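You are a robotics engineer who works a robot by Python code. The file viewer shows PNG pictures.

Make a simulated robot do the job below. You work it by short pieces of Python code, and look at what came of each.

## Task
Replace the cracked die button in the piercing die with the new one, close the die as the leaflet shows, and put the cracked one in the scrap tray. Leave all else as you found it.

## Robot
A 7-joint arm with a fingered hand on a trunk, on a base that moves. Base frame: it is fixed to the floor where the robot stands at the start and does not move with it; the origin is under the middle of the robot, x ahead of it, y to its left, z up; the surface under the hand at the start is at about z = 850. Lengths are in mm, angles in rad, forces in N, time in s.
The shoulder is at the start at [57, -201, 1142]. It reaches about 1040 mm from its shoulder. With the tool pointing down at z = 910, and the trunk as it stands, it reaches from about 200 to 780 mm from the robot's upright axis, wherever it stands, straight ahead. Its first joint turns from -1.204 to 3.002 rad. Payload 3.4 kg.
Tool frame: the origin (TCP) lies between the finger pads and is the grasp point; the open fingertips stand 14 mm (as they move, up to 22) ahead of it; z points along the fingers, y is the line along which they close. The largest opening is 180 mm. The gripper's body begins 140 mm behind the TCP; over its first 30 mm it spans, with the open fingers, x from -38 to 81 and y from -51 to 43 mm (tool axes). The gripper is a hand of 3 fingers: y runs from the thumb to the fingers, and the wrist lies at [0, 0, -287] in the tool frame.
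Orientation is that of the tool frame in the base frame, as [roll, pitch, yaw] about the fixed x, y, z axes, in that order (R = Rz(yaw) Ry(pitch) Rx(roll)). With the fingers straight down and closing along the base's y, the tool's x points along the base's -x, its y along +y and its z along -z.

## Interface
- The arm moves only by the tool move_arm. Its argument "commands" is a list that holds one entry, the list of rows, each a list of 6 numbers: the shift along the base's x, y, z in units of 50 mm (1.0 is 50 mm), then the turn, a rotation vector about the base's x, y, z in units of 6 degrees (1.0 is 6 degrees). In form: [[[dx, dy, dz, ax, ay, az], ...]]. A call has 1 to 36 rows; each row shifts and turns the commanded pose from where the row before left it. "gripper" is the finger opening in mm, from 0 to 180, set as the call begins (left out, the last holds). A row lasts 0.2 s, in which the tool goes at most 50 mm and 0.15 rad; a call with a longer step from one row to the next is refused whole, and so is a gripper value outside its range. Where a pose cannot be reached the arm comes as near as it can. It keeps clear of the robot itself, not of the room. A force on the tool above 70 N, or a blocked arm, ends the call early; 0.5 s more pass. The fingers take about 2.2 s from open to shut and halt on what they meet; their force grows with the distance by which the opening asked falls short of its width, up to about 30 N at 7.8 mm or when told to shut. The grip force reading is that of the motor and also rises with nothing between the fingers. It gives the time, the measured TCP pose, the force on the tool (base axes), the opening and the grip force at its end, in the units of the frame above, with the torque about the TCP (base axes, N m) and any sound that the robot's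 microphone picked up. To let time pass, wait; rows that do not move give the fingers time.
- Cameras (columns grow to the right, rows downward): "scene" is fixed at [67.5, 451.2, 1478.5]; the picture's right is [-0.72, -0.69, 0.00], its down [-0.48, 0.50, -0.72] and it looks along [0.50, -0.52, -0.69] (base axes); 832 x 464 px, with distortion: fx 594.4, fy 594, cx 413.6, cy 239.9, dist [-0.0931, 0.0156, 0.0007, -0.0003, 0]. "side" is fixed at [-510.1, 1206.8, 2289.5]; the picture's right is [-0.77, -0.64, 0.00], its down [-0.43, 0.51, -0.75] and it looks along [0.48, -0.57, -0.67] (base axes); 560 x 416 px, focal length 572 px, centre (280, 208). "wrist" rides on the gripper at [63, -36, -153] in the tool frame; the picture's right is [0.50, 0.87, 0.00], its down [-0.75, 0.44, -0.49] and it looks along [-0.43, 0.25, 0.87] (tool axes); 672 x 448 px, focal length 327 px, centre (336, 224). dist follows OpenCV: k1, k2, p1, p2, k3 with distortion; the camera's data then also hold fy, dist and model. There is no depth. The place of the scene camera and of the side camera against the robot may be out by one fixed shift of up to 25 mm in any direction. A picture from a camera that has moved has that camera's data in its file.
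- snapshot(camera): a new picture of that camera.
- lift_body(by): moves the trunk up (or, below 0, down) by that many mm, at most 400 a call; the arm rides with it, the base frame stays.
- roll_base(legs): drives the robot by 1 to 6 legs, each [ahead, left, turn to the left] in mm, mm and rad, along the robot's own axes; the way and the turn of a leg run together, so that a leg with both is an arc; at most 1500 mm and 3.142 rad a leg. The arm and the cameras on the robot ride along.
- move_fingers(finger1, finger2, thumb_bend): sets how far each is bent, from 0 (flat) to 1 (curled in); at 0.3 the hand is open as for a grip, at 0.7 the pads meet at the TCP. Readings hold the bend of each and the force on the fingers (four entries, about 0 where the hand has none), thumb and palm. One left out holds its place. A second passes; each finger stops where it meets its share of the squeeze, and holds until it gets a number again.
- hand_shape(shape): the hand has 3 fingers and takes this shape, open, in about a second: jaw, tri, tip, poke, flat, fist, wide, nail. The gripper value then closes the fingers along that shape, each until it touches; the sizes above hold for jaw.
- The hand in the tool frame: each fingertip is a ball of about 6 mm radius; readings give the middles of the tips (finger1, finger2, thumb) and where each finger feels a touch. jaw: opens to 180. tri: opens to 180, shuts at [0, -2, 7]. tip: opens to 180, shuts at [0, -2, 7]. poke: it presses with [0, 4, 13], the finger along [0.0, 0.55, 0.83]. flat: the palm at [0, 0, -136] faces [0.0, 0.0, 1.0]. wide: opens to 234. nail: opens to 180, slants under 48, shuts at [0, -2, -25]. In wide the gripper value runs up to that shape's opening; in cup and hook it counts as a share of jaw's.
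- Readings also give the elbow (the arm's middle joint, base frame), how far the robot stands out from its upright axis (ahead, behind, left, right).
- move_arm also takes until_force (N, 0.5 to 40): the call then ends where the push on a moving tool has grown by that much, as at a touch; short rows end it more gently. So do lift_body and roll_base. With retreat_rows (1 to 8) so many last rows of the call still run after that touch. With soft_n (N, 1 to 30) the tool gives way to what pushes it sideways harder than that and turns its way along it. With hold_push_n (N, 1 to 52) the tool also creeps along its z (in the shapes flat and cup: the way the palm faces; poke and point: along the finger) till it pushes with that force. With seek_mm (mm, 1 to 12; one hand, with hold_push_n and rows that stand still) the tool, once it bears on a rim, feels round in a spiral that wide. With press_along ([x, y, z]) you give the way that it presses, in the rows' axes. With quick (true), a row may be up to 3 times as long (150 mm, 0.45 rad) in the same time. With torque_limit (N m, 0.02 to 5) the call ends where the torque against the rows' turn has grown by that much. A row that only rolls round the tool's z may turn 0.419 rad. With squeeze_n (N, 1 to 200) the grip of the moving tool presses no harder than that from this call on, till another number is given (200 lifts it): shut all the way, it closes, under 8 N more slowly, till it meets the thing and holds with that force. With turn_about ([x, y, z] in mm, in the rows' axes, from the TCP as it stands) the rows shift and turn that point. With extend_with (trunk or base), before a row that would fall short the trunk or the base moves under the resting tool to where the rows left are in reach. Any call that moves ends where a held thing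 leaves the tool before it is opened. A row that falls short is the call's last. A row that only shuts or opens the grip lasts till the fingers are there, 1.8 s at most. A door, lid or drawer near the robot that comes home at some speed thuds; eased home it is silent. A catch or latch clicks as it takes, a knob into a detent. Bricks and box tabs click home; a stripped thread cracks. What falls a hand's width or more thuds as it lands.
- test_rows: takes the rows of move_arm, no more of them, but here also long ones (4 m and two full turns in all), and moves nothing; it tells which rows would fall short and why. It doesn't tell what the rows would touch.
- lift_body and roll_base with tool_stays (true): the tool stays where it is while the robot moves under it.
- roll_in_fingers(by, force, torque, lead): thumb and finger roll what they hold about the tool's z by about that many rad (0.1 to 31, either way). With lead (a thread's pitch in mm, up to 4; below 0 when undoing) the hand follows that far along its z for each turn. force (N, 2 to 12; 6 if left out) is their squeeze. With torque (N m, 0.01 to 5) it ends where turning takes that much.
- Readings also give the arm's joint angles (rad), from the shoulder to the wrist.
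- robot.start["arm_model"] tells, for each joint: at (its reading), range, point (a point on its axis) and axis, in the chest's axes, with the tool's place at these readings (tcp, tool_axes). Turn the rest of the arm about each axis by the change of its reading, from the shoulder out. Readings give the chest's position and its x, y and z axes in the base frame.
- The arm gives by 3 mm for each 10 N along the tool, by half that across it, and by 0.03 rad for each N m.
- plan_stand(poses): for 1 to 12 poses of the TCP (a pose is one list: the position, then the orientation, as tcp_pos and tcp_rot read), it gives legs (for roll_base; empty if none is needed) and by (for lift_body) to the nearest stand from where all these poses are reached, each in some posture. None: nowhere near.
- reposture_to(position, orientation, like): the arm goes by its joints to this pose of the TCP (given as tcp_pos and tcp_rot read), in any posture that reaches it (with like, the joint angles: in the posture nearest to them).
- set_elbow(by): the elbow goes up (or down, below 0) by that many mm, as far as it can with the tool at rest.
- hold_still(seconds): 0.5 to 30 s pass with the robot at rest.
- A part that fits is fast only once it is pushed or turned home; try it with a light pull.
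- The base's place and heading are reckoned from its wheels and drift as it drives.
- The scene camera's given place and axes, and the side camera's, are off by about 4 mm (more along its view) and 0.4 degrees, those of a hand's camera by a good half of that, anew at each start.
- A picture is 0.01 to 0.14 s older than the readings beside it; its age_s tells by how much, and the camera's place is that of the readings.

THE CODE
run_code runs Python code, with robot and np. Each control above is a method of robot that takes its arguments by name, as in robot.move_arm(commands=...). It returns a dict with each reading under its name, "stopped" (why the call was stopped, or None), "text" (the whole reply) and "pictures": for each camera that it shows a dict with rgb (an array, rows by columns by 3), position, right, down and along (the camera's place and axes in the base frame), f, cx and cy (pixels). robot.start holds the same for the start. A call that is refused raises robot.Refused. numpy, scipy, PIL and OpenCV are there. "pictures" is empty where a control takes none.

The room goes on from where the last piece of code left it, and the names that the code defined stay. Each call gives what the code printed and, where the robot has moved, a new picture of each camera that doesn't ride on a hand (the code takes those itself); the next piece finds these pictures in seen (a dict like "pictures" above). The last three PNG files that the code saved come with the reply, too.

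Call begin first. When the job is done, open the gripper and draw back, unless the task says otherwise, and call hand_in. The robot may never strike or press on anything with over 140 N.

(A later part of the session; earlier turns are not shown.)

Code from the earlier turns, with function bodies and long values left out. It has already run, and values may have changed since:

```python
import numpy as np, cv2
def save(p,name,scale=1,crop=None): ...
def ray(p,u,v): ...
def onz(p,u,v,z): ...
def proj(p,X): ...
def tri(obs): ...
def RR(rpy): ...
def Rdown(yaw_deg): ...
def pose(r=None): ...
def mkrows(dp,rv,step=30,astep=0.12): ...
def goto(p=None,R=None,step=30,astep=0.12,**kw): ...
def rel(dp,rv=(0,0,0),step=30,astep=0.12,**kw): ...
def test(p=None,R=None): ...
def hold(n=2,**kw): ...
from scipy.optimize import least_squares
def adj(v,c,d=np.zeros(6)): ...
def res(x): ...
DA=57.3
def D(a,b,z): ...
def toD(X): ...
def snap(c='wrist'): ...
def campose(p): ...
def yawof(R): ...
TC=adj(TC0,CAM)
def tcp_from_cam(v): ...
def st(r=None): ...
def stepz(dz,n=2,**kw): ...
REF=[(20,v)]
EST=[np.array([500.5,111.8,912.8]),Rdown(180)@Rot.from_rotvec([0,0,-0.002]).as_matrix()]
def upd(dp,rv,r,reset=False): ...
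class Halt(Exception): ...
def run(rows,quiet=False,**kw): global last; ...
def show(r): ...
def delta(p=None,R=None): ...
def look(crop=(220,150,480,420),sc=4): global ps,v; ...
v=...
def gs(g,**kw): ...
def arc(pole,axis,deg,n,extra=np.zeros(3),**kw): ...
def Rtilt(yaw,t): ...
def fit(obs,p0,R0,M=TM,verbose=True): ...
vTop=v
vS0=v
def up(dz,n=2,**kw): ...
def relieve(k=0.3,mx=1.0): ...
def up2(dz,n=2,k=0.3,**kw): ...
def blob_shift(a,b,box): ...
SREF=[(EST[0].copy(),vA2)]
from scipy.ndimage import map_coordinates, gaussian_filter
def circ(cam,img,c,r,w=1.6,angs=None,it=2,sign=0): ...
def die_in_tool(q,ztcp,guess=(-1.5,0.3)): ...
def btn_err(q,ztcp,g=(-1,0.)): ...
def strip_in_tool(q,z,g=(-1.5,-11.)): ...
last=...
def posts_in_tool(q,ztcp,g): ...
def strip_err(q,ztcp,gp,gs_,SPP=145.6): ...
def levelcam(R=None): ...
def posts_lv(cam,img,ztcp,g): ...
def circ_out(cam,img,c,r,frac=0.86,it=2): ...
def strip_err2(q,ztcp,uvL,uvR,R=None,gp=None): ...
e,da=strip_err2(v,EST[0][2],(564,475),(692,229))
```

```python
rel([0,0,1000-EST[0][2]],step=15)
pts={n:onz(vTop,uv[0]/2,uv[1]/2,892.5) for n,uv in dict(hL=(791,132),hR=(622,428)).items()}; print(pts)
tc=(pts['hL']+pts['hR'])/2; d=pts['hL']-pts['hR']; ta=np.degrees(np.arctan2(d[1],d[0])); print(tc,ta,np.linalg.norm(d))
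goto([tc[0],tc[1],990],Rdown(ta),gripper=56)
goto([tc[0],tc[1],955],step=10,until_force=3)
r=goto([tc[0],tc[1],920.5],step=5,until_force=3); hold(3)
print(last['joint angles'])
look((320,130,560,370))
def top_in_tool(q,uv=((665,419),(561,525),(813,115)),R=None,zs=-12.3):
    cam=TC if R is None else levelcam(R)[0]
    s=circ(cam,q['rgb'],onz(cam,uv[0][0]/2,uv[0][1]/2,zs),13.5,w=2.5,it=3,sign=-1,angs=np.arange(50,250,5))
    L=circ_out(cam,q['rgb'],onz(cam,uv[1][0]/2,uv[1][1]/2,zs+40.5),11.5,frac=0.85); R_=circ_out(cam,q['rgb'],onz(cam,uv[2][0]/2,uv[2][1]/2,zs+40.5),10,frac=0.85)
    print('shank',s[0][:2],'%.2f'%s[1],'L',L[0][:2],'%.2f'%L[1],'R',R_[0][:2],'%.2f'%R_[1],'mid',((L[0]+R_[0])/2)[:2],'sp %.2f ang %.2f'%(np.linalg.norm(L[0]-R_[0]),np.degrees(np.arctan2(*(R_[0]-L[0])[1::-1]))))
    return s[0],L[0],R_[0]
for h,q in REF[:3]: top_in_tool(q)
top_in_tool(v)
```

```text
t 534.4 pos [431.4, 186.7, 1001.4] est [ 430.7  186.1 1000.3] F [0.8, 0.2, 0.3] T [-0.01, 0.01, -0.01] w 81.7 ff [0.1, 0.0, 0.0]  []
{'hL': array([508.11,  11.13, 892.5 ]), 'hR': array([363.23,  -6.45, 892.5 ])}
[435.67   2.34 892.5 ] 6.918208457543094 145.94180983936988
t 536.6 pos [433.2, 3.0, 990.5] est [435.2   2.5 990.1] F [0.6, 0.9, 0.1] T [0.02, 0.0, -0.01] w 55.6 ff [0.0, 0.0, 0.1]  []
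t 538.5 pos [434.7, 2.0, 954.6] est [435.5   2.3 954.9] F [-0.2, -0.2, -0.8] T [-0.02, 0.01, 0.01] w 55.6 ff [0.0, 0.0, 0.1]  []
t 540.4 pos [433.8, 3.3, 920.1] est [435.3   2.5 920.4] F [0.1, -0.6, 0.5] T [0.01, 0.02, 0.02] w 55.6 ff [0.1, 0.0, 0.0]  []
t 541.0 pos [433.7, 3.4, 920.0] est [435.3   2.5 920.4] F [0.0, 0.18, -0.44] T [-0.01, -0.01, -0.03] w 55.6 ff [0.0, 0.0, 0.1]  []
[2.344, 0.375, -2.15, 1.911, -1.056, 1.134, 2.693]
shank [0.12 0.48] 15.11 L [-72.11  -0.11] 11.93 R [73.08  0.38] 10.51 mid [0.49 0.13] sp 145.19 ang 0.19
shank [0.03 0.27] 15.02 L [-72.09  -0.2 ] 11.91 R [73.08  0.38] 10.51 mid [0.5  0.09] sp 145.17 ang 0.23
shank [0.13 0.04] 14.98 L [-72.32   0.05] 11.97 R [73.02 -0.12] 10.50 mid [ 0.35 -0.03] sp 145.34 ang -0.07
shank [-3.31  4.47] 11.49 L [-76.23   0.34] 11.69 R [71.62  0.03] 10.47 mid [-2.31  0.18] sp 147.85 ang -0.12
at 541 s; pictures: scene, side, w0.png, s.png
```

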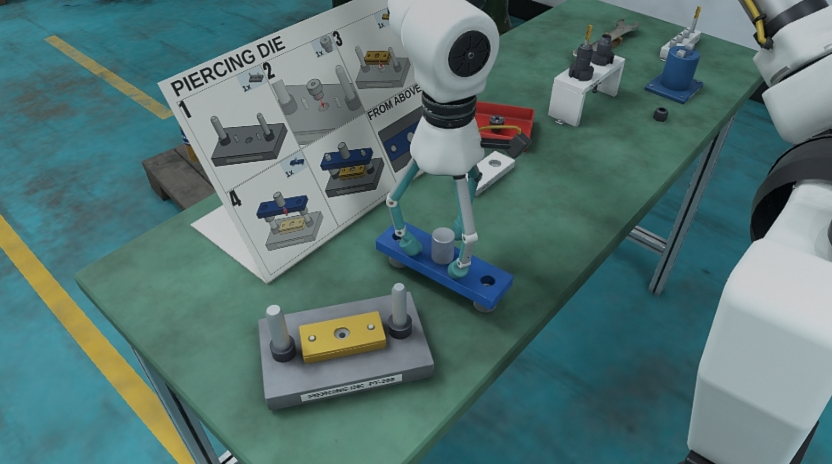

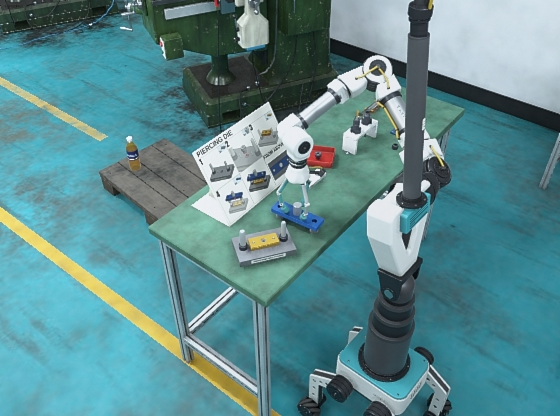

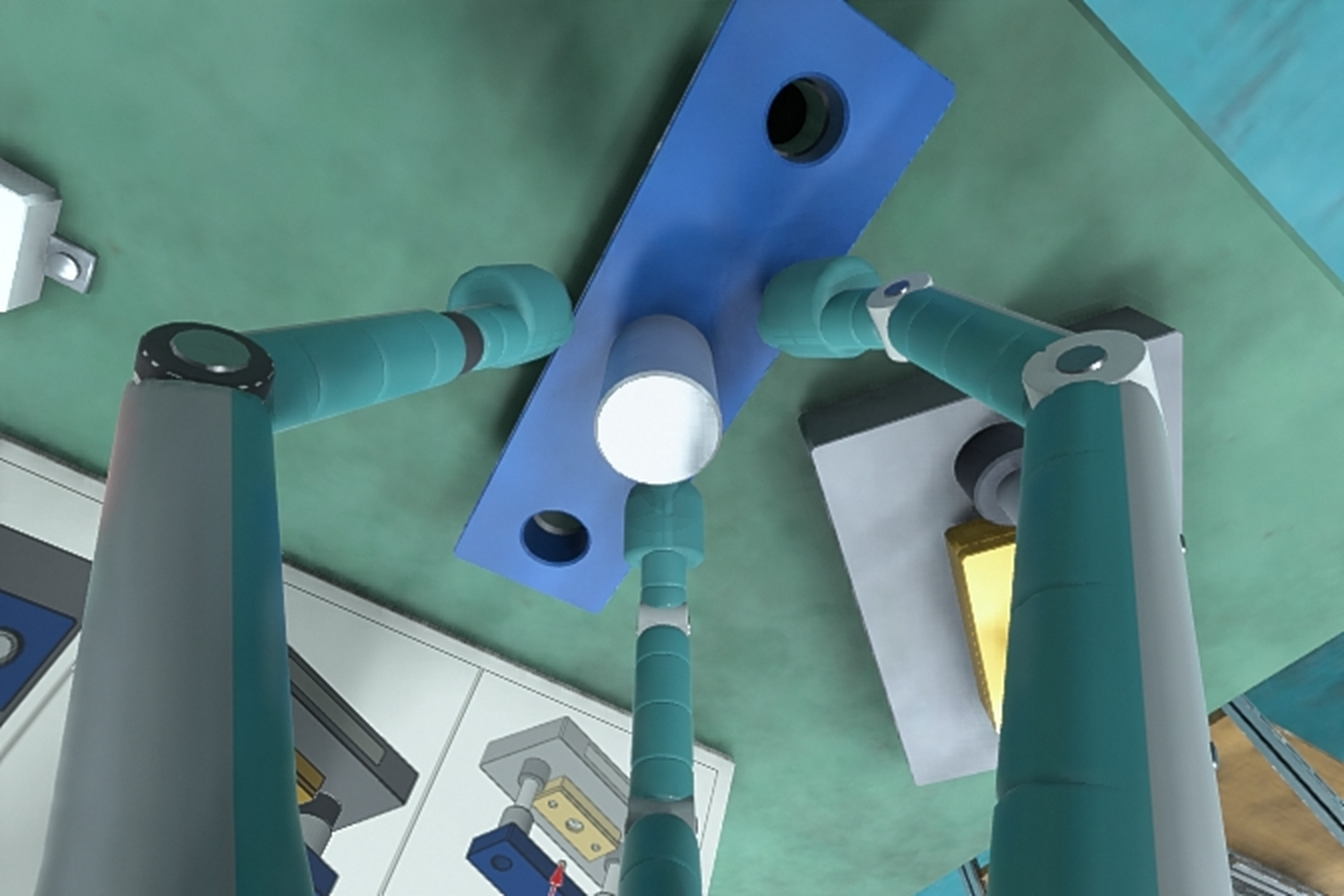

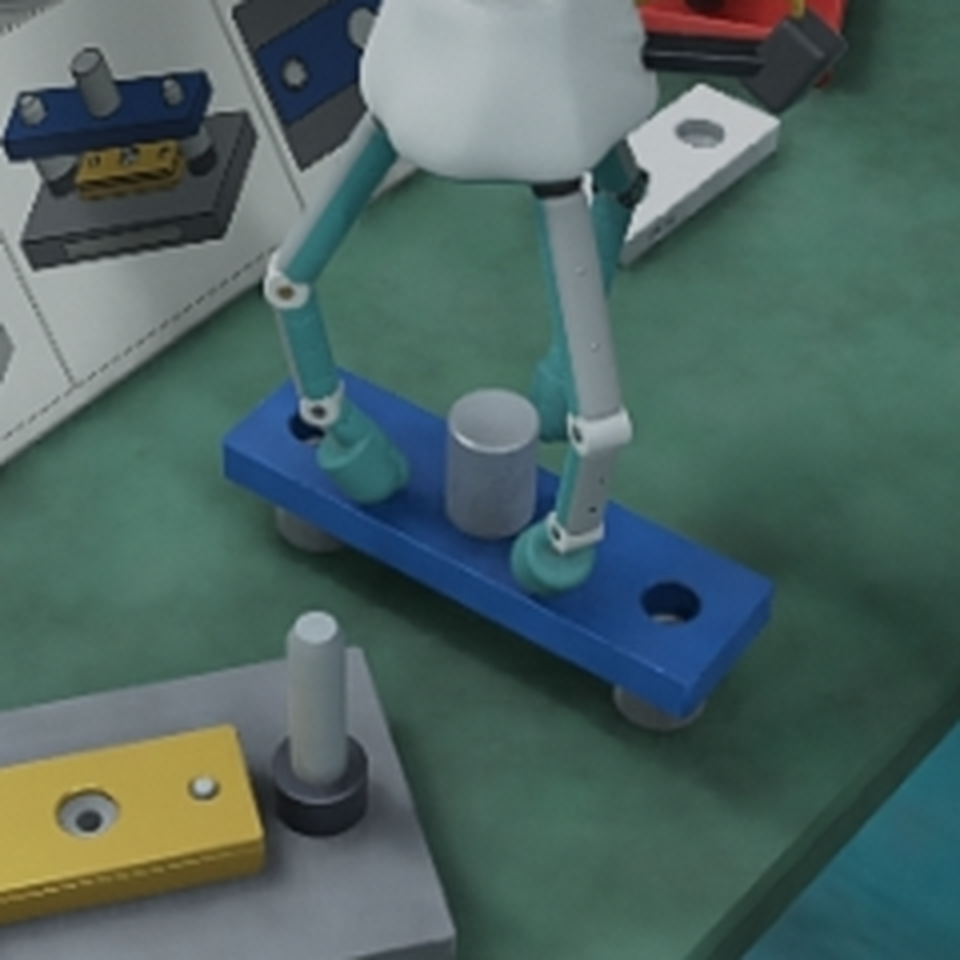

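```python
print(EST)
look()
show(last)
```

```text
[array([435.3 ,   2.54, 920.42]), array([[-0.99, -0.12, -0.  ],
       [-0.12,  0.99,  0.  ],
       [ 0.  ,  0.  , -1.  ]])]
t 541.0 pos [433.7, 3.4, 920.0] est [435.3   2.5 920.4] F [0.0, 0.18, -0.44] T [-0.01, -0.01, -0.03] w 55.6 ff [0.0, 0.0, 0.1]  []
at 541 s; pictures: w0.png, s.png
```

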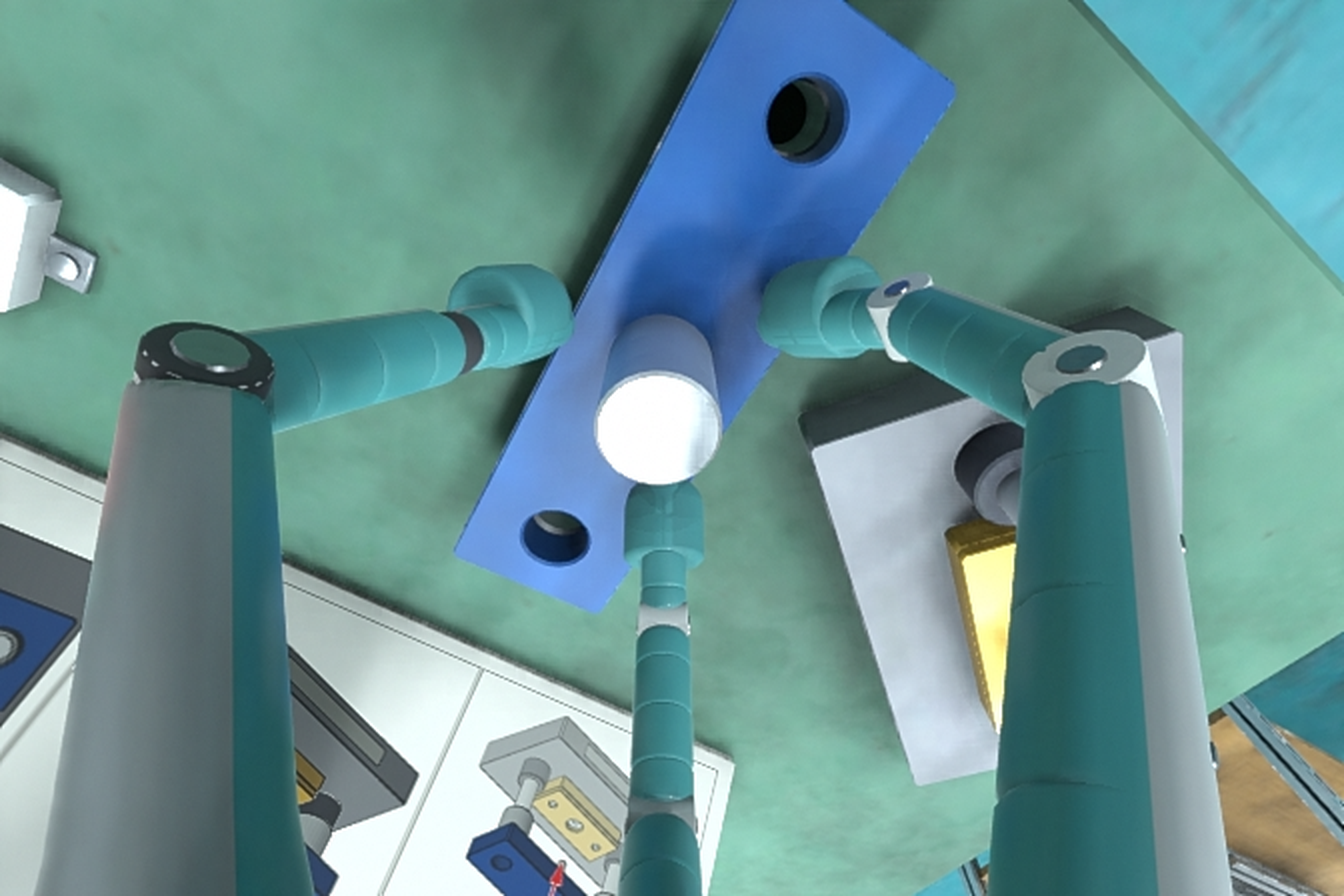

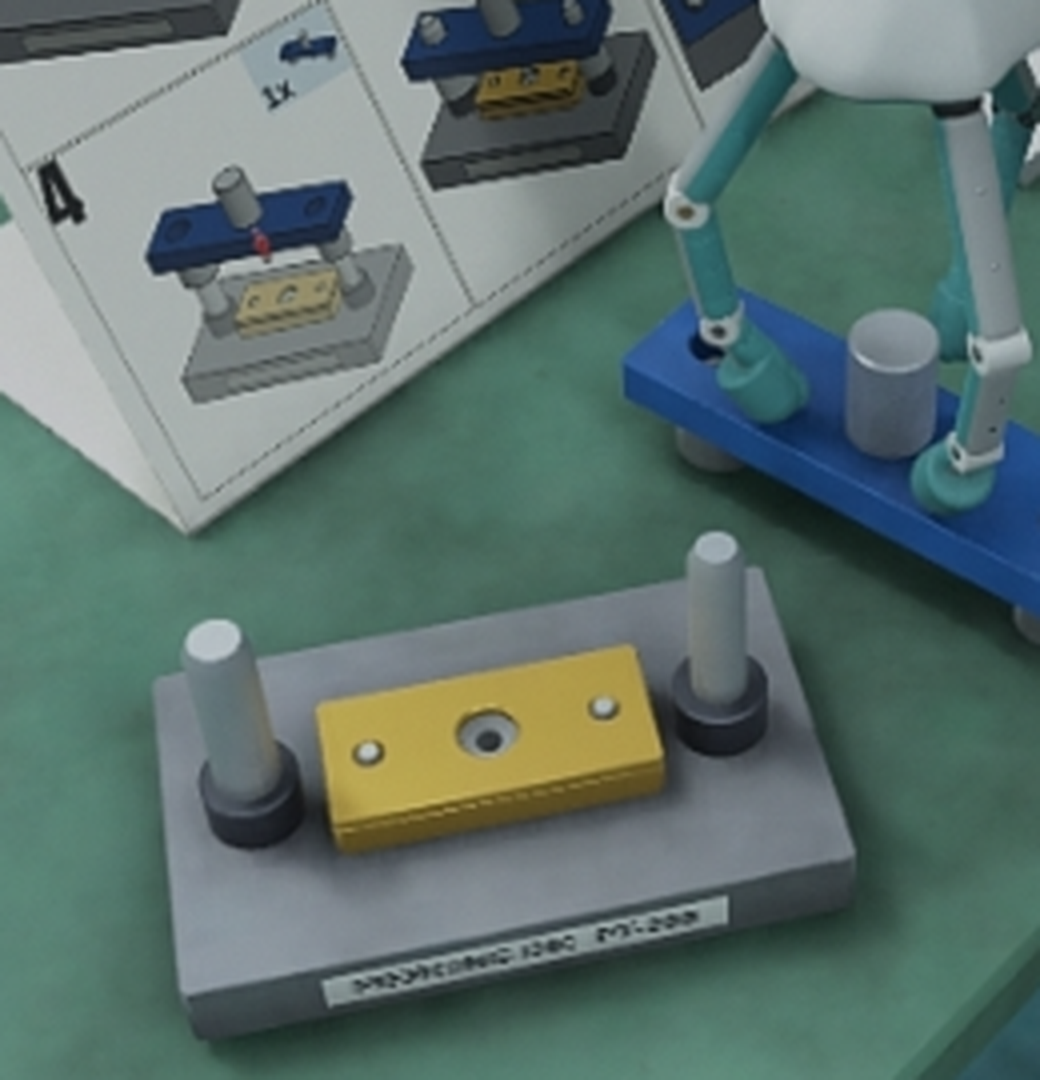

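```python
d=EST[1]@np.array([-1.5,-0.3,0])
rel(d+np.array([0,0,1.0])); hold(2)
gs(38)
look()
try: top_in_tool(v,uv=((662,425),(558,535),(810,118)),zs=-14)
except Exception as e: print(e)
```

```text
t 541.5 pos [435.5, 2.5, 922.3] est [436.6   2.4 921.6] F [-0.3, 0.2, -1.1] T [0.0, -0.01, 0.05] w 55.6 ff [0.0, 0.0, 0.0]  []
t 542.0 pos [435.7, 2.5, 922.4] est [436.6   2.4 921.6] F [-0.02, -0.35, 0.03] T [0.0, 0.02, -0.02] w 55.6 ff [0.0, 0.0, 0.1]  []
38 w 37.9 gf 0.1 ff [0.0, 0.0, 0.0] F [-0.1, -0.16, -0.08] [[22.3, 13.0, 7.0], [-22.1, 12.7, 6.7], [0.2, -25.1, 7.0]] None
shank [-1.03  0.76] 14.67 L [-73.36   0.49] 12.14 R [73.12  0.07] 10.30 mid [-0.12  0.28] sp 146.47 ang -0.16
at 544 s; pictures: scene, side, w0.png, s.png
```

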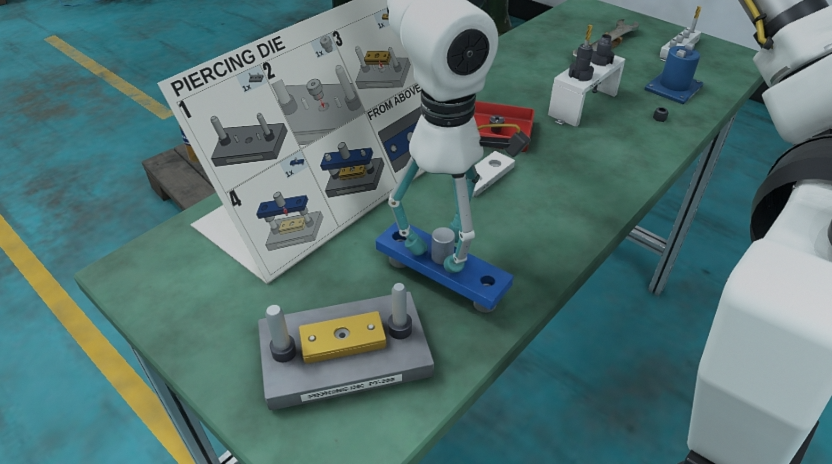

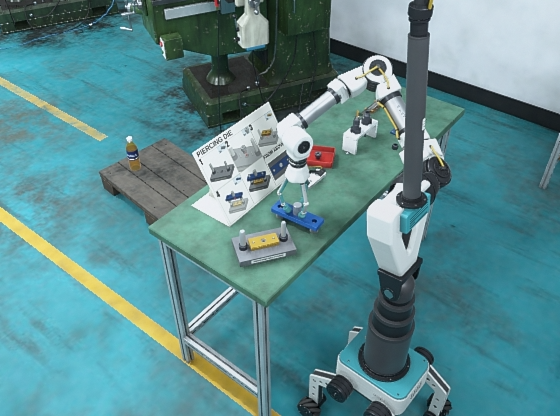

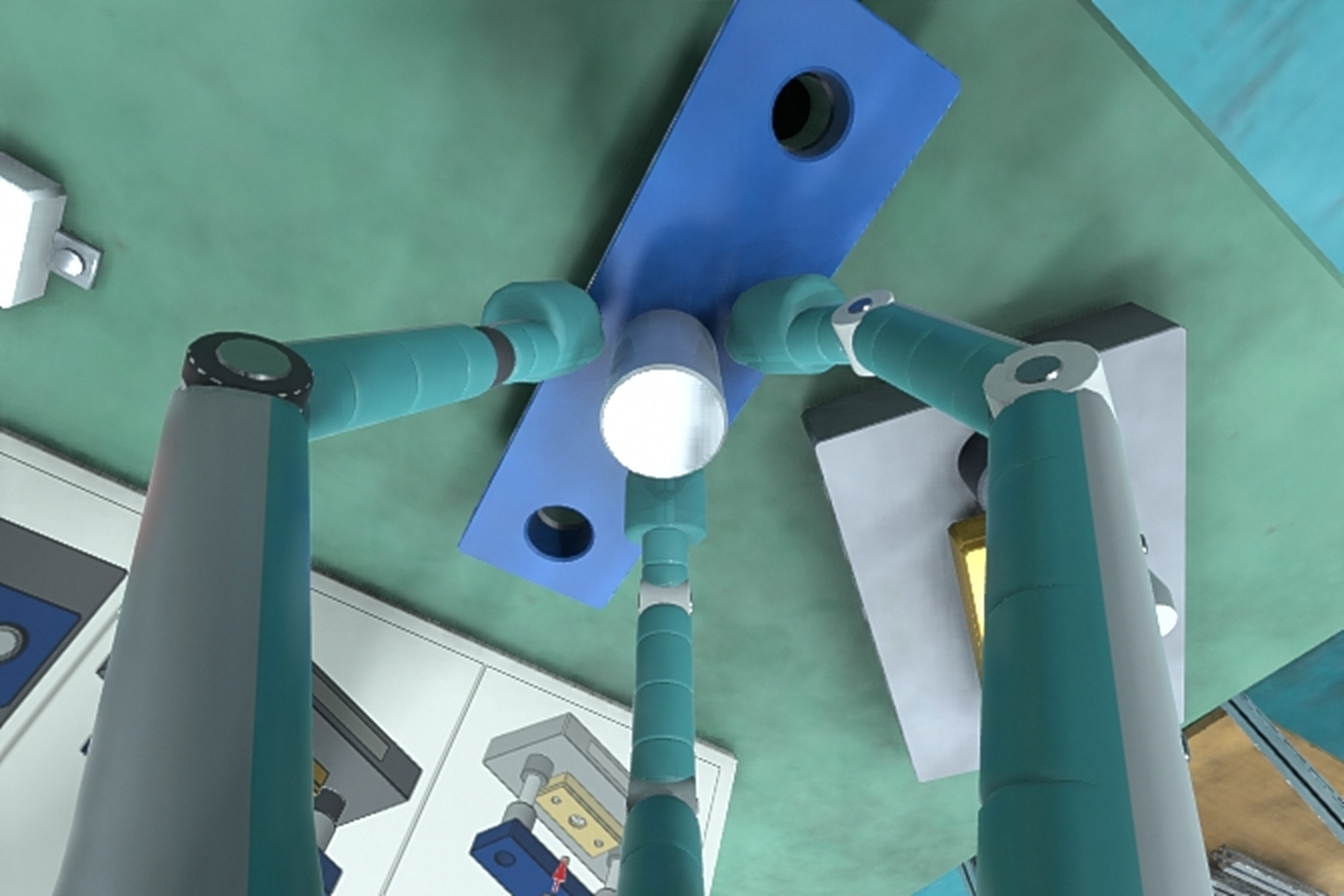

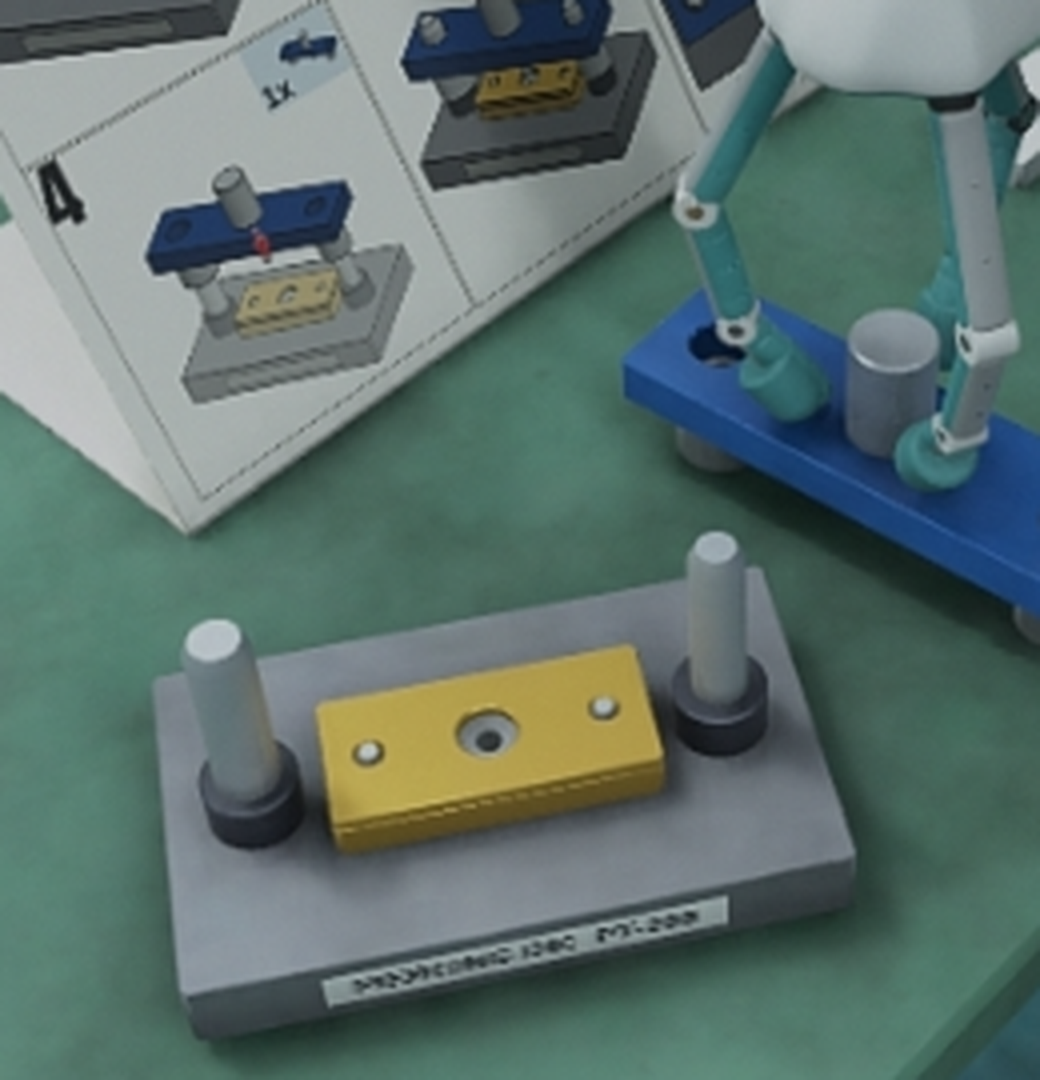

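```python
vpre=v
gs(21,squeeze_n=17)
hold(3); print(last['fingertips'],last['finger forces'],last['grip_force'])
look()
vg2=v
top_in_tool(v,uv=((662,425),(558,535),(810,118)),zs=-14)
print(last['text'])
```

```text
21 w 27.8 gf 17.5 ff [14.6, 13.9, 16.7] F [1.33, -1.11, 0.19] [[16.2, 9.4, 6.4], [-15.7, 9.4, 6.7], [-0.6, -18.1, 5.7]] [[13.3, 8.4, 5.9], [-12.0, 6.6, 6.7], [1.0, -14.9, 6.7]]
t 546.7 pos [436.3, 2.0, 920.7] est [436.6   2.4 921.6] F [1.64, -0.94, -0.14] T [0.02, -0.02, 0.04] w 27.8 ff [14.6, 13.9, 16.7]  []
[[16.2, 9.4, 6.4], [-15.7, 9.4, 6.7], [-0.6, -18.1, 5.7]] [14.6, 13.9, 0.0, 0.1, 16.7, 0.1] 17.4
shank [-1.04  1.72] 14.73 L [-73.56   1.11] 12.21 R [73.53  0.86] 10.34 mid [-0.01  0.99] sp 147.09 ang -0.10
time: 546.7
tcp_pos: [436.3, 2.0, 920.7]
tcp_rot: [3.14, -0.006, -3.023]
force: [2.0, -1.8, -0.8]
mean force: [1.64, -0.94, -0.14]
torque: [0.02, -0.02, 0.04]
gripper_width: 27.8
grip_force: 17.4
shape: jaw
bend: [0.65, 0.65, 0.64]
finger forces: [14.6, 13.9, 0.0, 0.1, 16.7, 0.1]
fingertips: [[16.2, 9.4, 6.4], [-15.7, 9.4, 6.7], [-0.6, -18.1, 5.7]]
touch: [[12.9, 7.9, 6.2], [-12.1, 6.7, 6.9], [1.0, -15.3, 6.2]]
joint angles: [2.344, 0.377, -2.149, 1.908, -1.056, 1.138, 2.688]
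elbow: [365.3, -319.2, 1345.2]
joints allow a turn about the tool's z of: [0.524, -5.76]
trunk travel left (down, up): [-248.0, 294.0]
robot x, y, heading: [-3.5, -1.5, 0.005]
stands out: [552.0, 255.0, 238.0, 399.0]
chest position: [42.9, -3.2, 1140.1]
chest axes: [[0.9914, 0.0004, -0.131], [0.0, 1.0, 0.0031], [0.131, -0.0031, 0.9914]]
at 547 s; pictures: scene, side, w0.png, s.png
```

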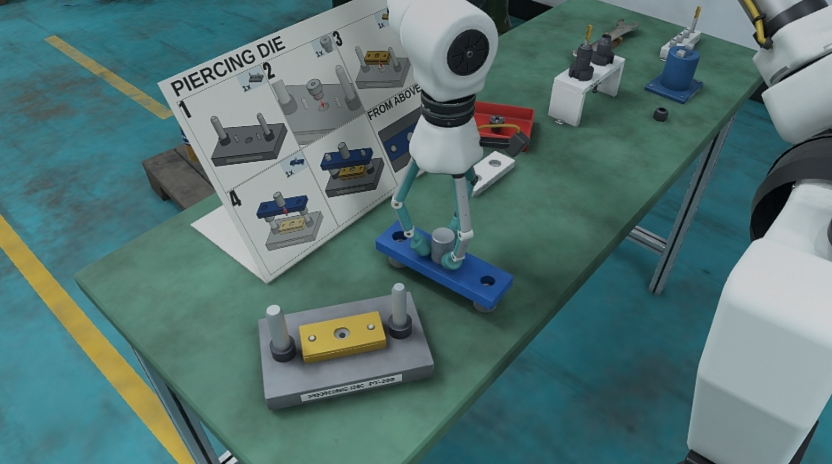

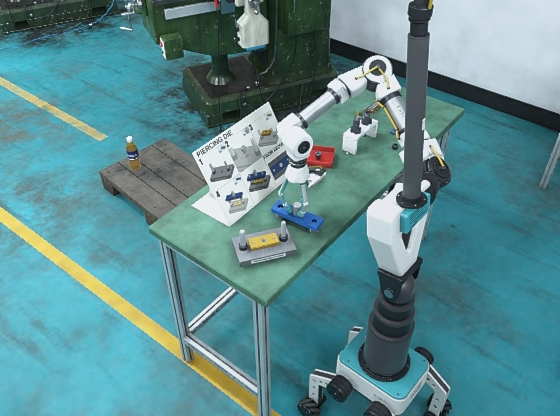

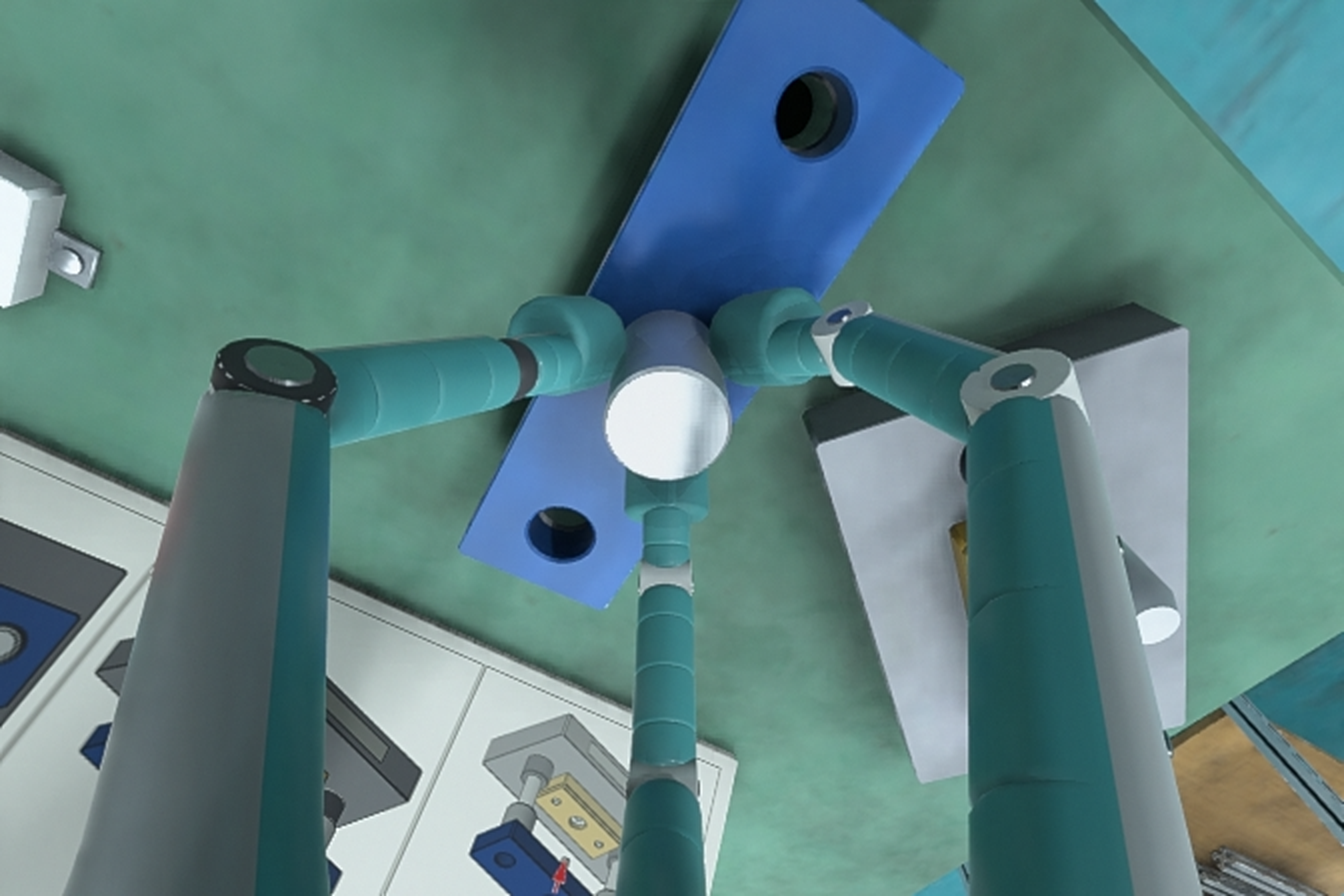

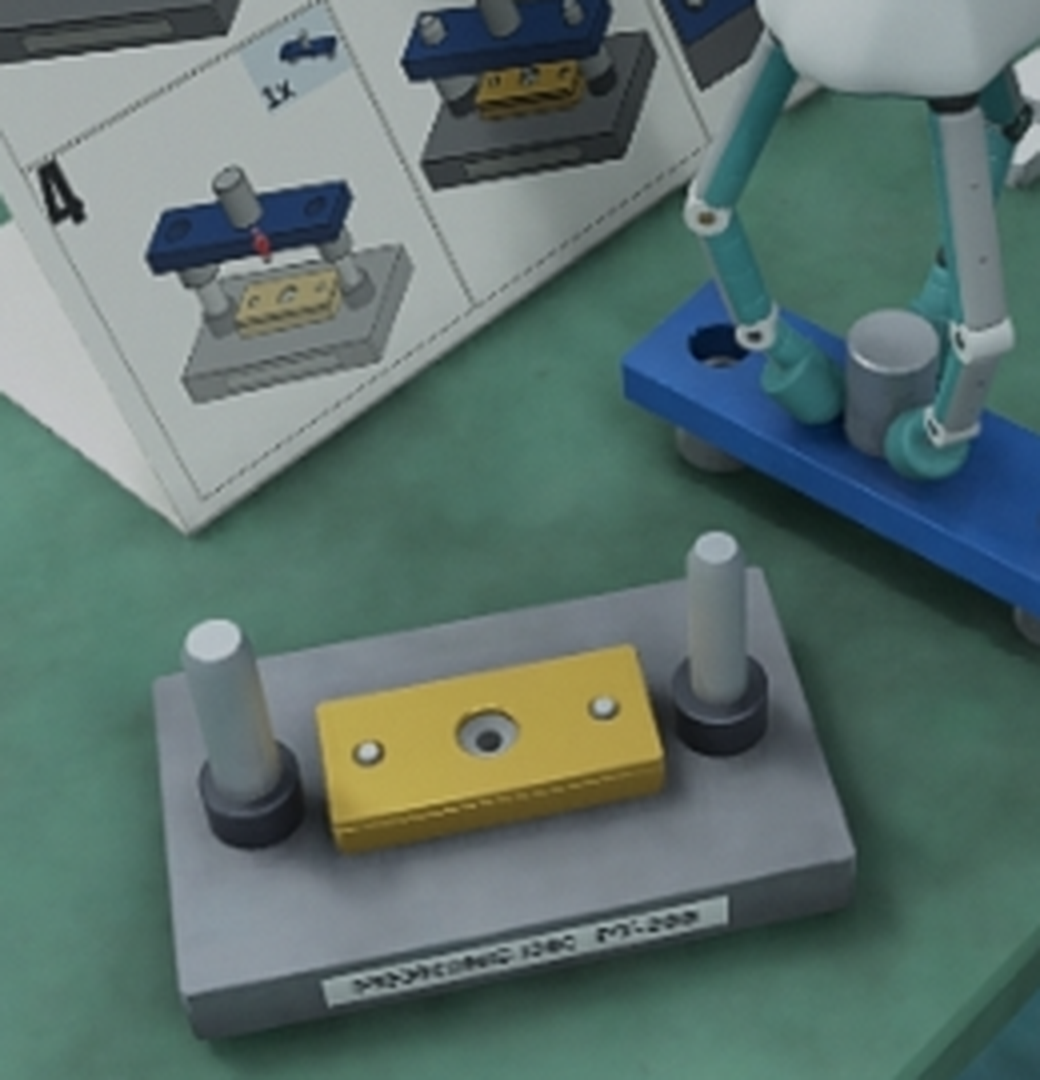

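```python
def inh(q=None,ref=None,pr=True):
    q=snap() if q is None else q; ref=vg2 if ref is None else ref
    a=blob_shift(ref,q,(300,180,368,244)); b=blob_shift(ref,q,(259,249,302,285)); c=blob_shift(ref,q,(383,29,433,85))
    if pr: print('   shank',a.round(2),'L',b.round(2),'R',c.round(2),'tips',last['fingertips'],'ff',[last['finger forces'][i] for i in (0,1,4)])
    return q
up2(3,2); inh()
up2(3,2); inh()
for i in range(3):
    hold(10,quiet=True); print(last['time'],last['mean force'],last['torque']); inh()
look()
```

```text
t 547.8 pos [437.6, 0.9, 922.2] est [437.2   1.9 924.1] F [0.02, -0.04, -5.56] T [-0.01, 0.01, -0.02] w 27.6 ff [14.1, 14.0, 15.2]  []
    [[16.2, 9.4, 6.4], [-15.7, 9.4, 6.7], [-0.6, -18.1, 5.7]]
   shank [ 0.24 -0.38  0.99] L [-2.05 -1.45  0.99] R [2.33 2.05 0.99] tips [[16.2, 9.4, 6.4], [-15.7, 9.4, 6.7], [-0.6, -18.1, 5.7]] ff [14.1, 14.0, 15.2]
t 548.9 pos [438.2, 1.8, 925.6] est [437.4   1.9 926.8] F [0.35, 0.37, -8.1] T [0.0, 0.0, 0.0] w 27.6 ff [14.2, 14.0, 15.5]  []
    [[16.2, 9.4, 6.4], [-15.7, 9.4, 6.7], [-0.6, -18.1, 5.7]]
   shank [ 0.15 -0.36  0.99] L [-2.3  -1.69  0.99] R [2.38 2.02 0.98] tips [[16.2, 9.4, 6.4], [-15.7, 9.4, 6.7], [-0.6, -18.1, 5.7]] ff [14.2, 14.0, 15.5]
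551.0 [0.04, -0.15, -8.3] [0.02, 0.01, 0.03]
   shank [-0.13 -0.85  1.  ] L [-1.55 -1.45  0.98] R [0.9  0.68 0.99] tips [[16.2, 9.4, 6.4], [-15.7, 9.4, 6.7], [-0.6, -18.1, 5.7]] ff [14.5, 13.4, 15.9]
553.1 [0.02, 0.07, -8.34] [0.03, -0.01, 0.0]
   shank [-0.13 -0.86  1.  ] L [-1.55 -1.47  0.98] R [0.92 0.69 0.99] tips [[16.2, 9.4, 6.4], [-15.7, 9.4, 6.7], [-0.6, -18.1, 5.7]] ff [14.5, 13.5, 15.9]
555.2 [0.09, 0.12, -8.39] [-0.04, -0.04, 0.0]
   shank [-1.31 -1.29  0.99] L [-1.64 -1.95  0.99] R [ 0.1  -0.58  0.99] tips [[16.1, 9.6, 6.2], [-14.2, 8.3, 7.0], [-1.1, -19.5, 6.2]] ff [14.7, 13.6, 15.8]
at 555 s; pictures: scene, side, w0.png, s.png
```

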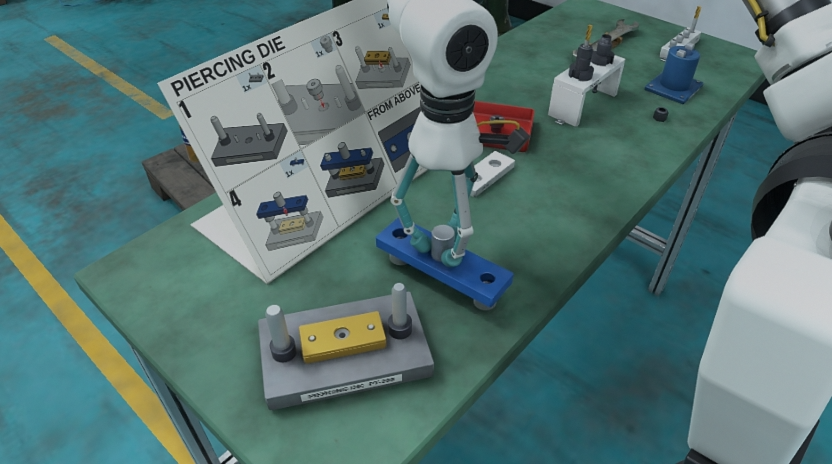

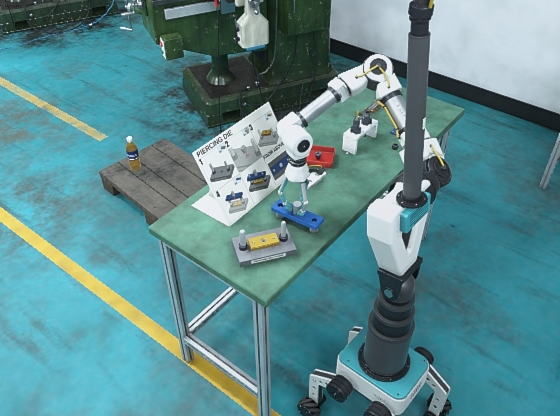

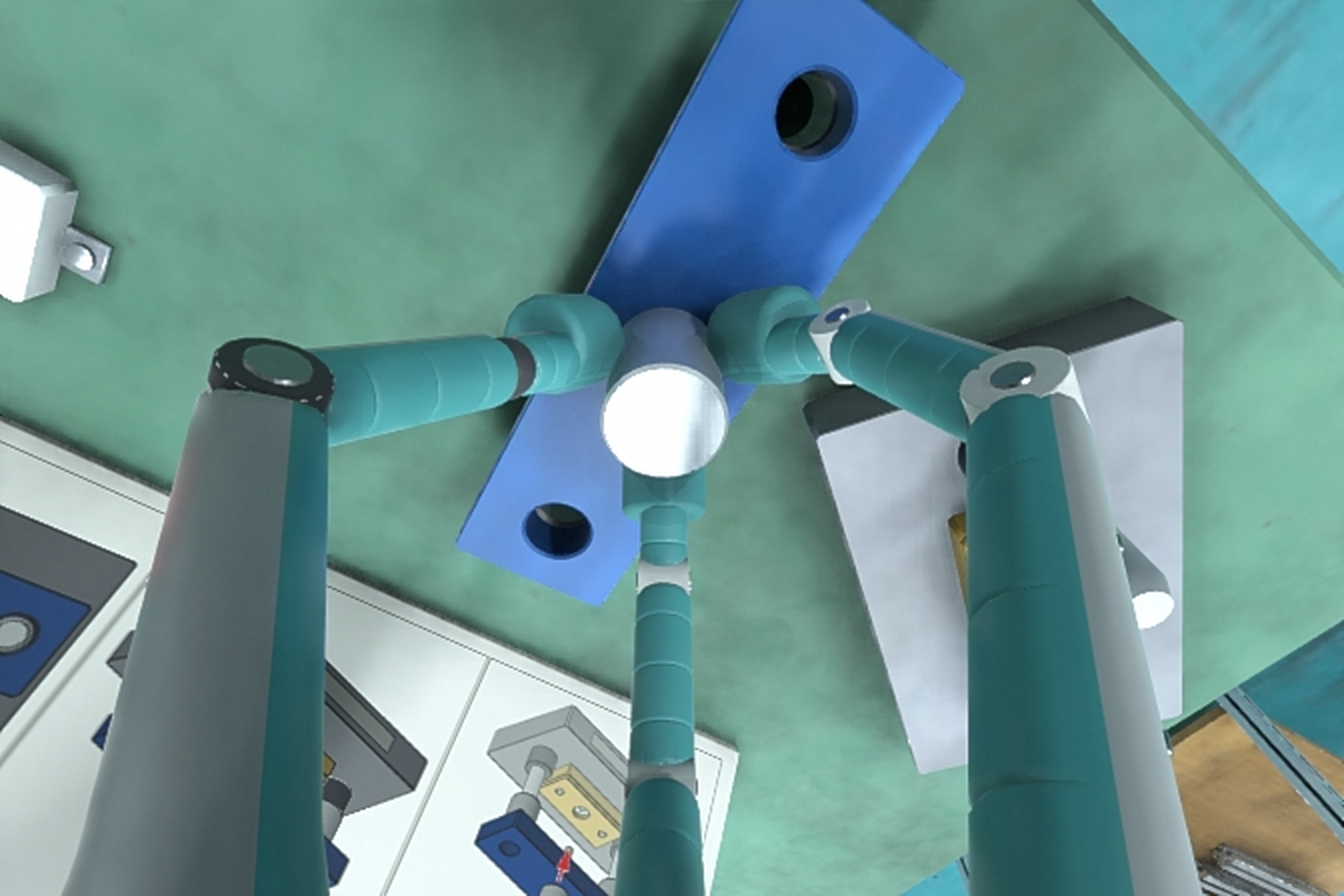

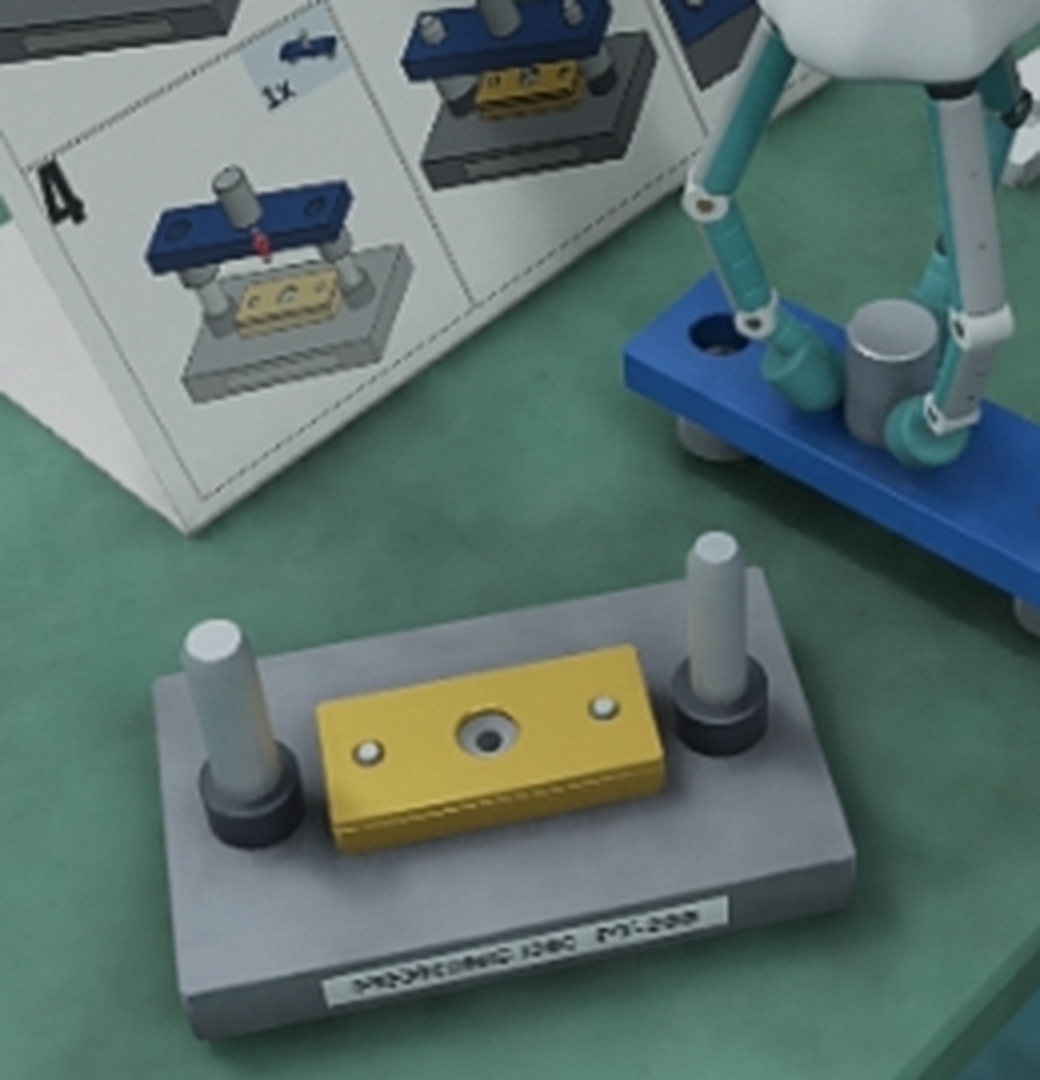

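```python
for i in range(8):
    hold(10,quiet=True); print(last['time'],last['mean force'],last['torque'],last['gripper_width'],last['grip_force']); q=inh()
    if np.abs(blob_shift(vg2,q,(300,180,368,244))[:2]).max()>6: break
look()
```

```text
557.3 [-0.08, 0.04, -8.41] [0.01, 0.01, 0.02] 28.6 17.1
   shank [-2.78 -1.57  0.98] L [-3.68 -2.44  0.99] R [1.23 1.03 0.99] tips [[16.1, 9.6, 6.2], [-15.6, 6.6, 5.2], [-1.1, -19.5, 6.2]] ff [14.4, 13.9, 15.9]
559.4 [0.12, -0.05, -8.29] [0.02, 0.0, 0.01] 28.5 16.4
   shank [-2.58 -1.61  0.98] L [-2.57 -2.2   0.99] R [ 0.31 -0.02  0.99] tips [[16.1, 9.6, 6.2], [-14.9, 7.5, 6.1], [-1.1, -19.5, 6.2]] ff [14.9, 13.5, 16.1]
561.5 [0.03, 0.08, -8.57] [0.02, 0.0, 0.02] 28.5 17.4
   shank [-2.57 -1.61  0.98] L [-2.58 -2.19  0.99] R [ 0.3  -0.02  0.99] tips [[16.1, 9.6, 6.2], [-14.9, 7.5, 6.1], [-1.1, -19.5, 6.2]] ff [14.8, 13.5, 16.1]
563.8 [0.04, -0.03, -8.33] [0.04, -0.01, -0.02] 28.7 16.7
   shank [-2.58 -1.61  0.98] L [-2.58 -2.2   0.99] R [ 0.3  -0.01  0.99] tips [[16.1, 9.6, 6.2], [-14.9, 7.5, 6.1], [-1.1, -19.5, 6.2]] ff [14.8, 13.4, 16.2]
565.9 [0.01, -0.03, -8.25] [0.04, -0.02, 0.0] 28.7 17.0
   shank [-2.86 -1.42  0.98] L [-3.58 -2.72  0.98] R [0.94 0.59 0.99] tips [[16.1, 9.6, 6.2], [-15.3, 6.9, 6.1], [-1.1, -19.5, 6.2]] ff [14.7, 13.6, 16.4]
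568.0 [0.05, 0.03, -8.09] [0.01, -0.02, -0.03] 27.5 17.0
   shank [-4.32 -2.32  0.98] L [-2.76 -2.47  0.98] R [0.11 0.15 0.99] tips [[15.8, 8.2, 6.0], [-15.3, 6.9, 6.1], [0.1, -20.4, 6.7]] ff [15.1, 12.4, 15.6]
570.3 [0.22, 0.12, -8.44] [0.01, -0.02, 0.0] 27.8 17.0
   shank [-4.42 -2.07  0.98] L [-3.76 -2.8   0.99] R [0.62 0.67 0.99] tips [[15.8, 8.2, 6.0], [-15.3, 6.9, 6.1], [0.1, -20.4, 6.7]] ff [15.1, 12.3, 16.6]
572.4 [-0.16, -0.14, -8.42] [0.01, -0.01, 0.0] 27.8 17.3
   shank [-4.23 -1.94  0.98] L [-3.6  -2.96  0.99] R [0.77 0.46 0.98] tips [[15.8, 8.2, 6.0], [-14.8, 6.7, 7.3], [0.1, -20.4, 6.7]] ff [15.1, 12.4, 16.6]
at 572 s; pictures: scene, side, w0.png, s.png
```

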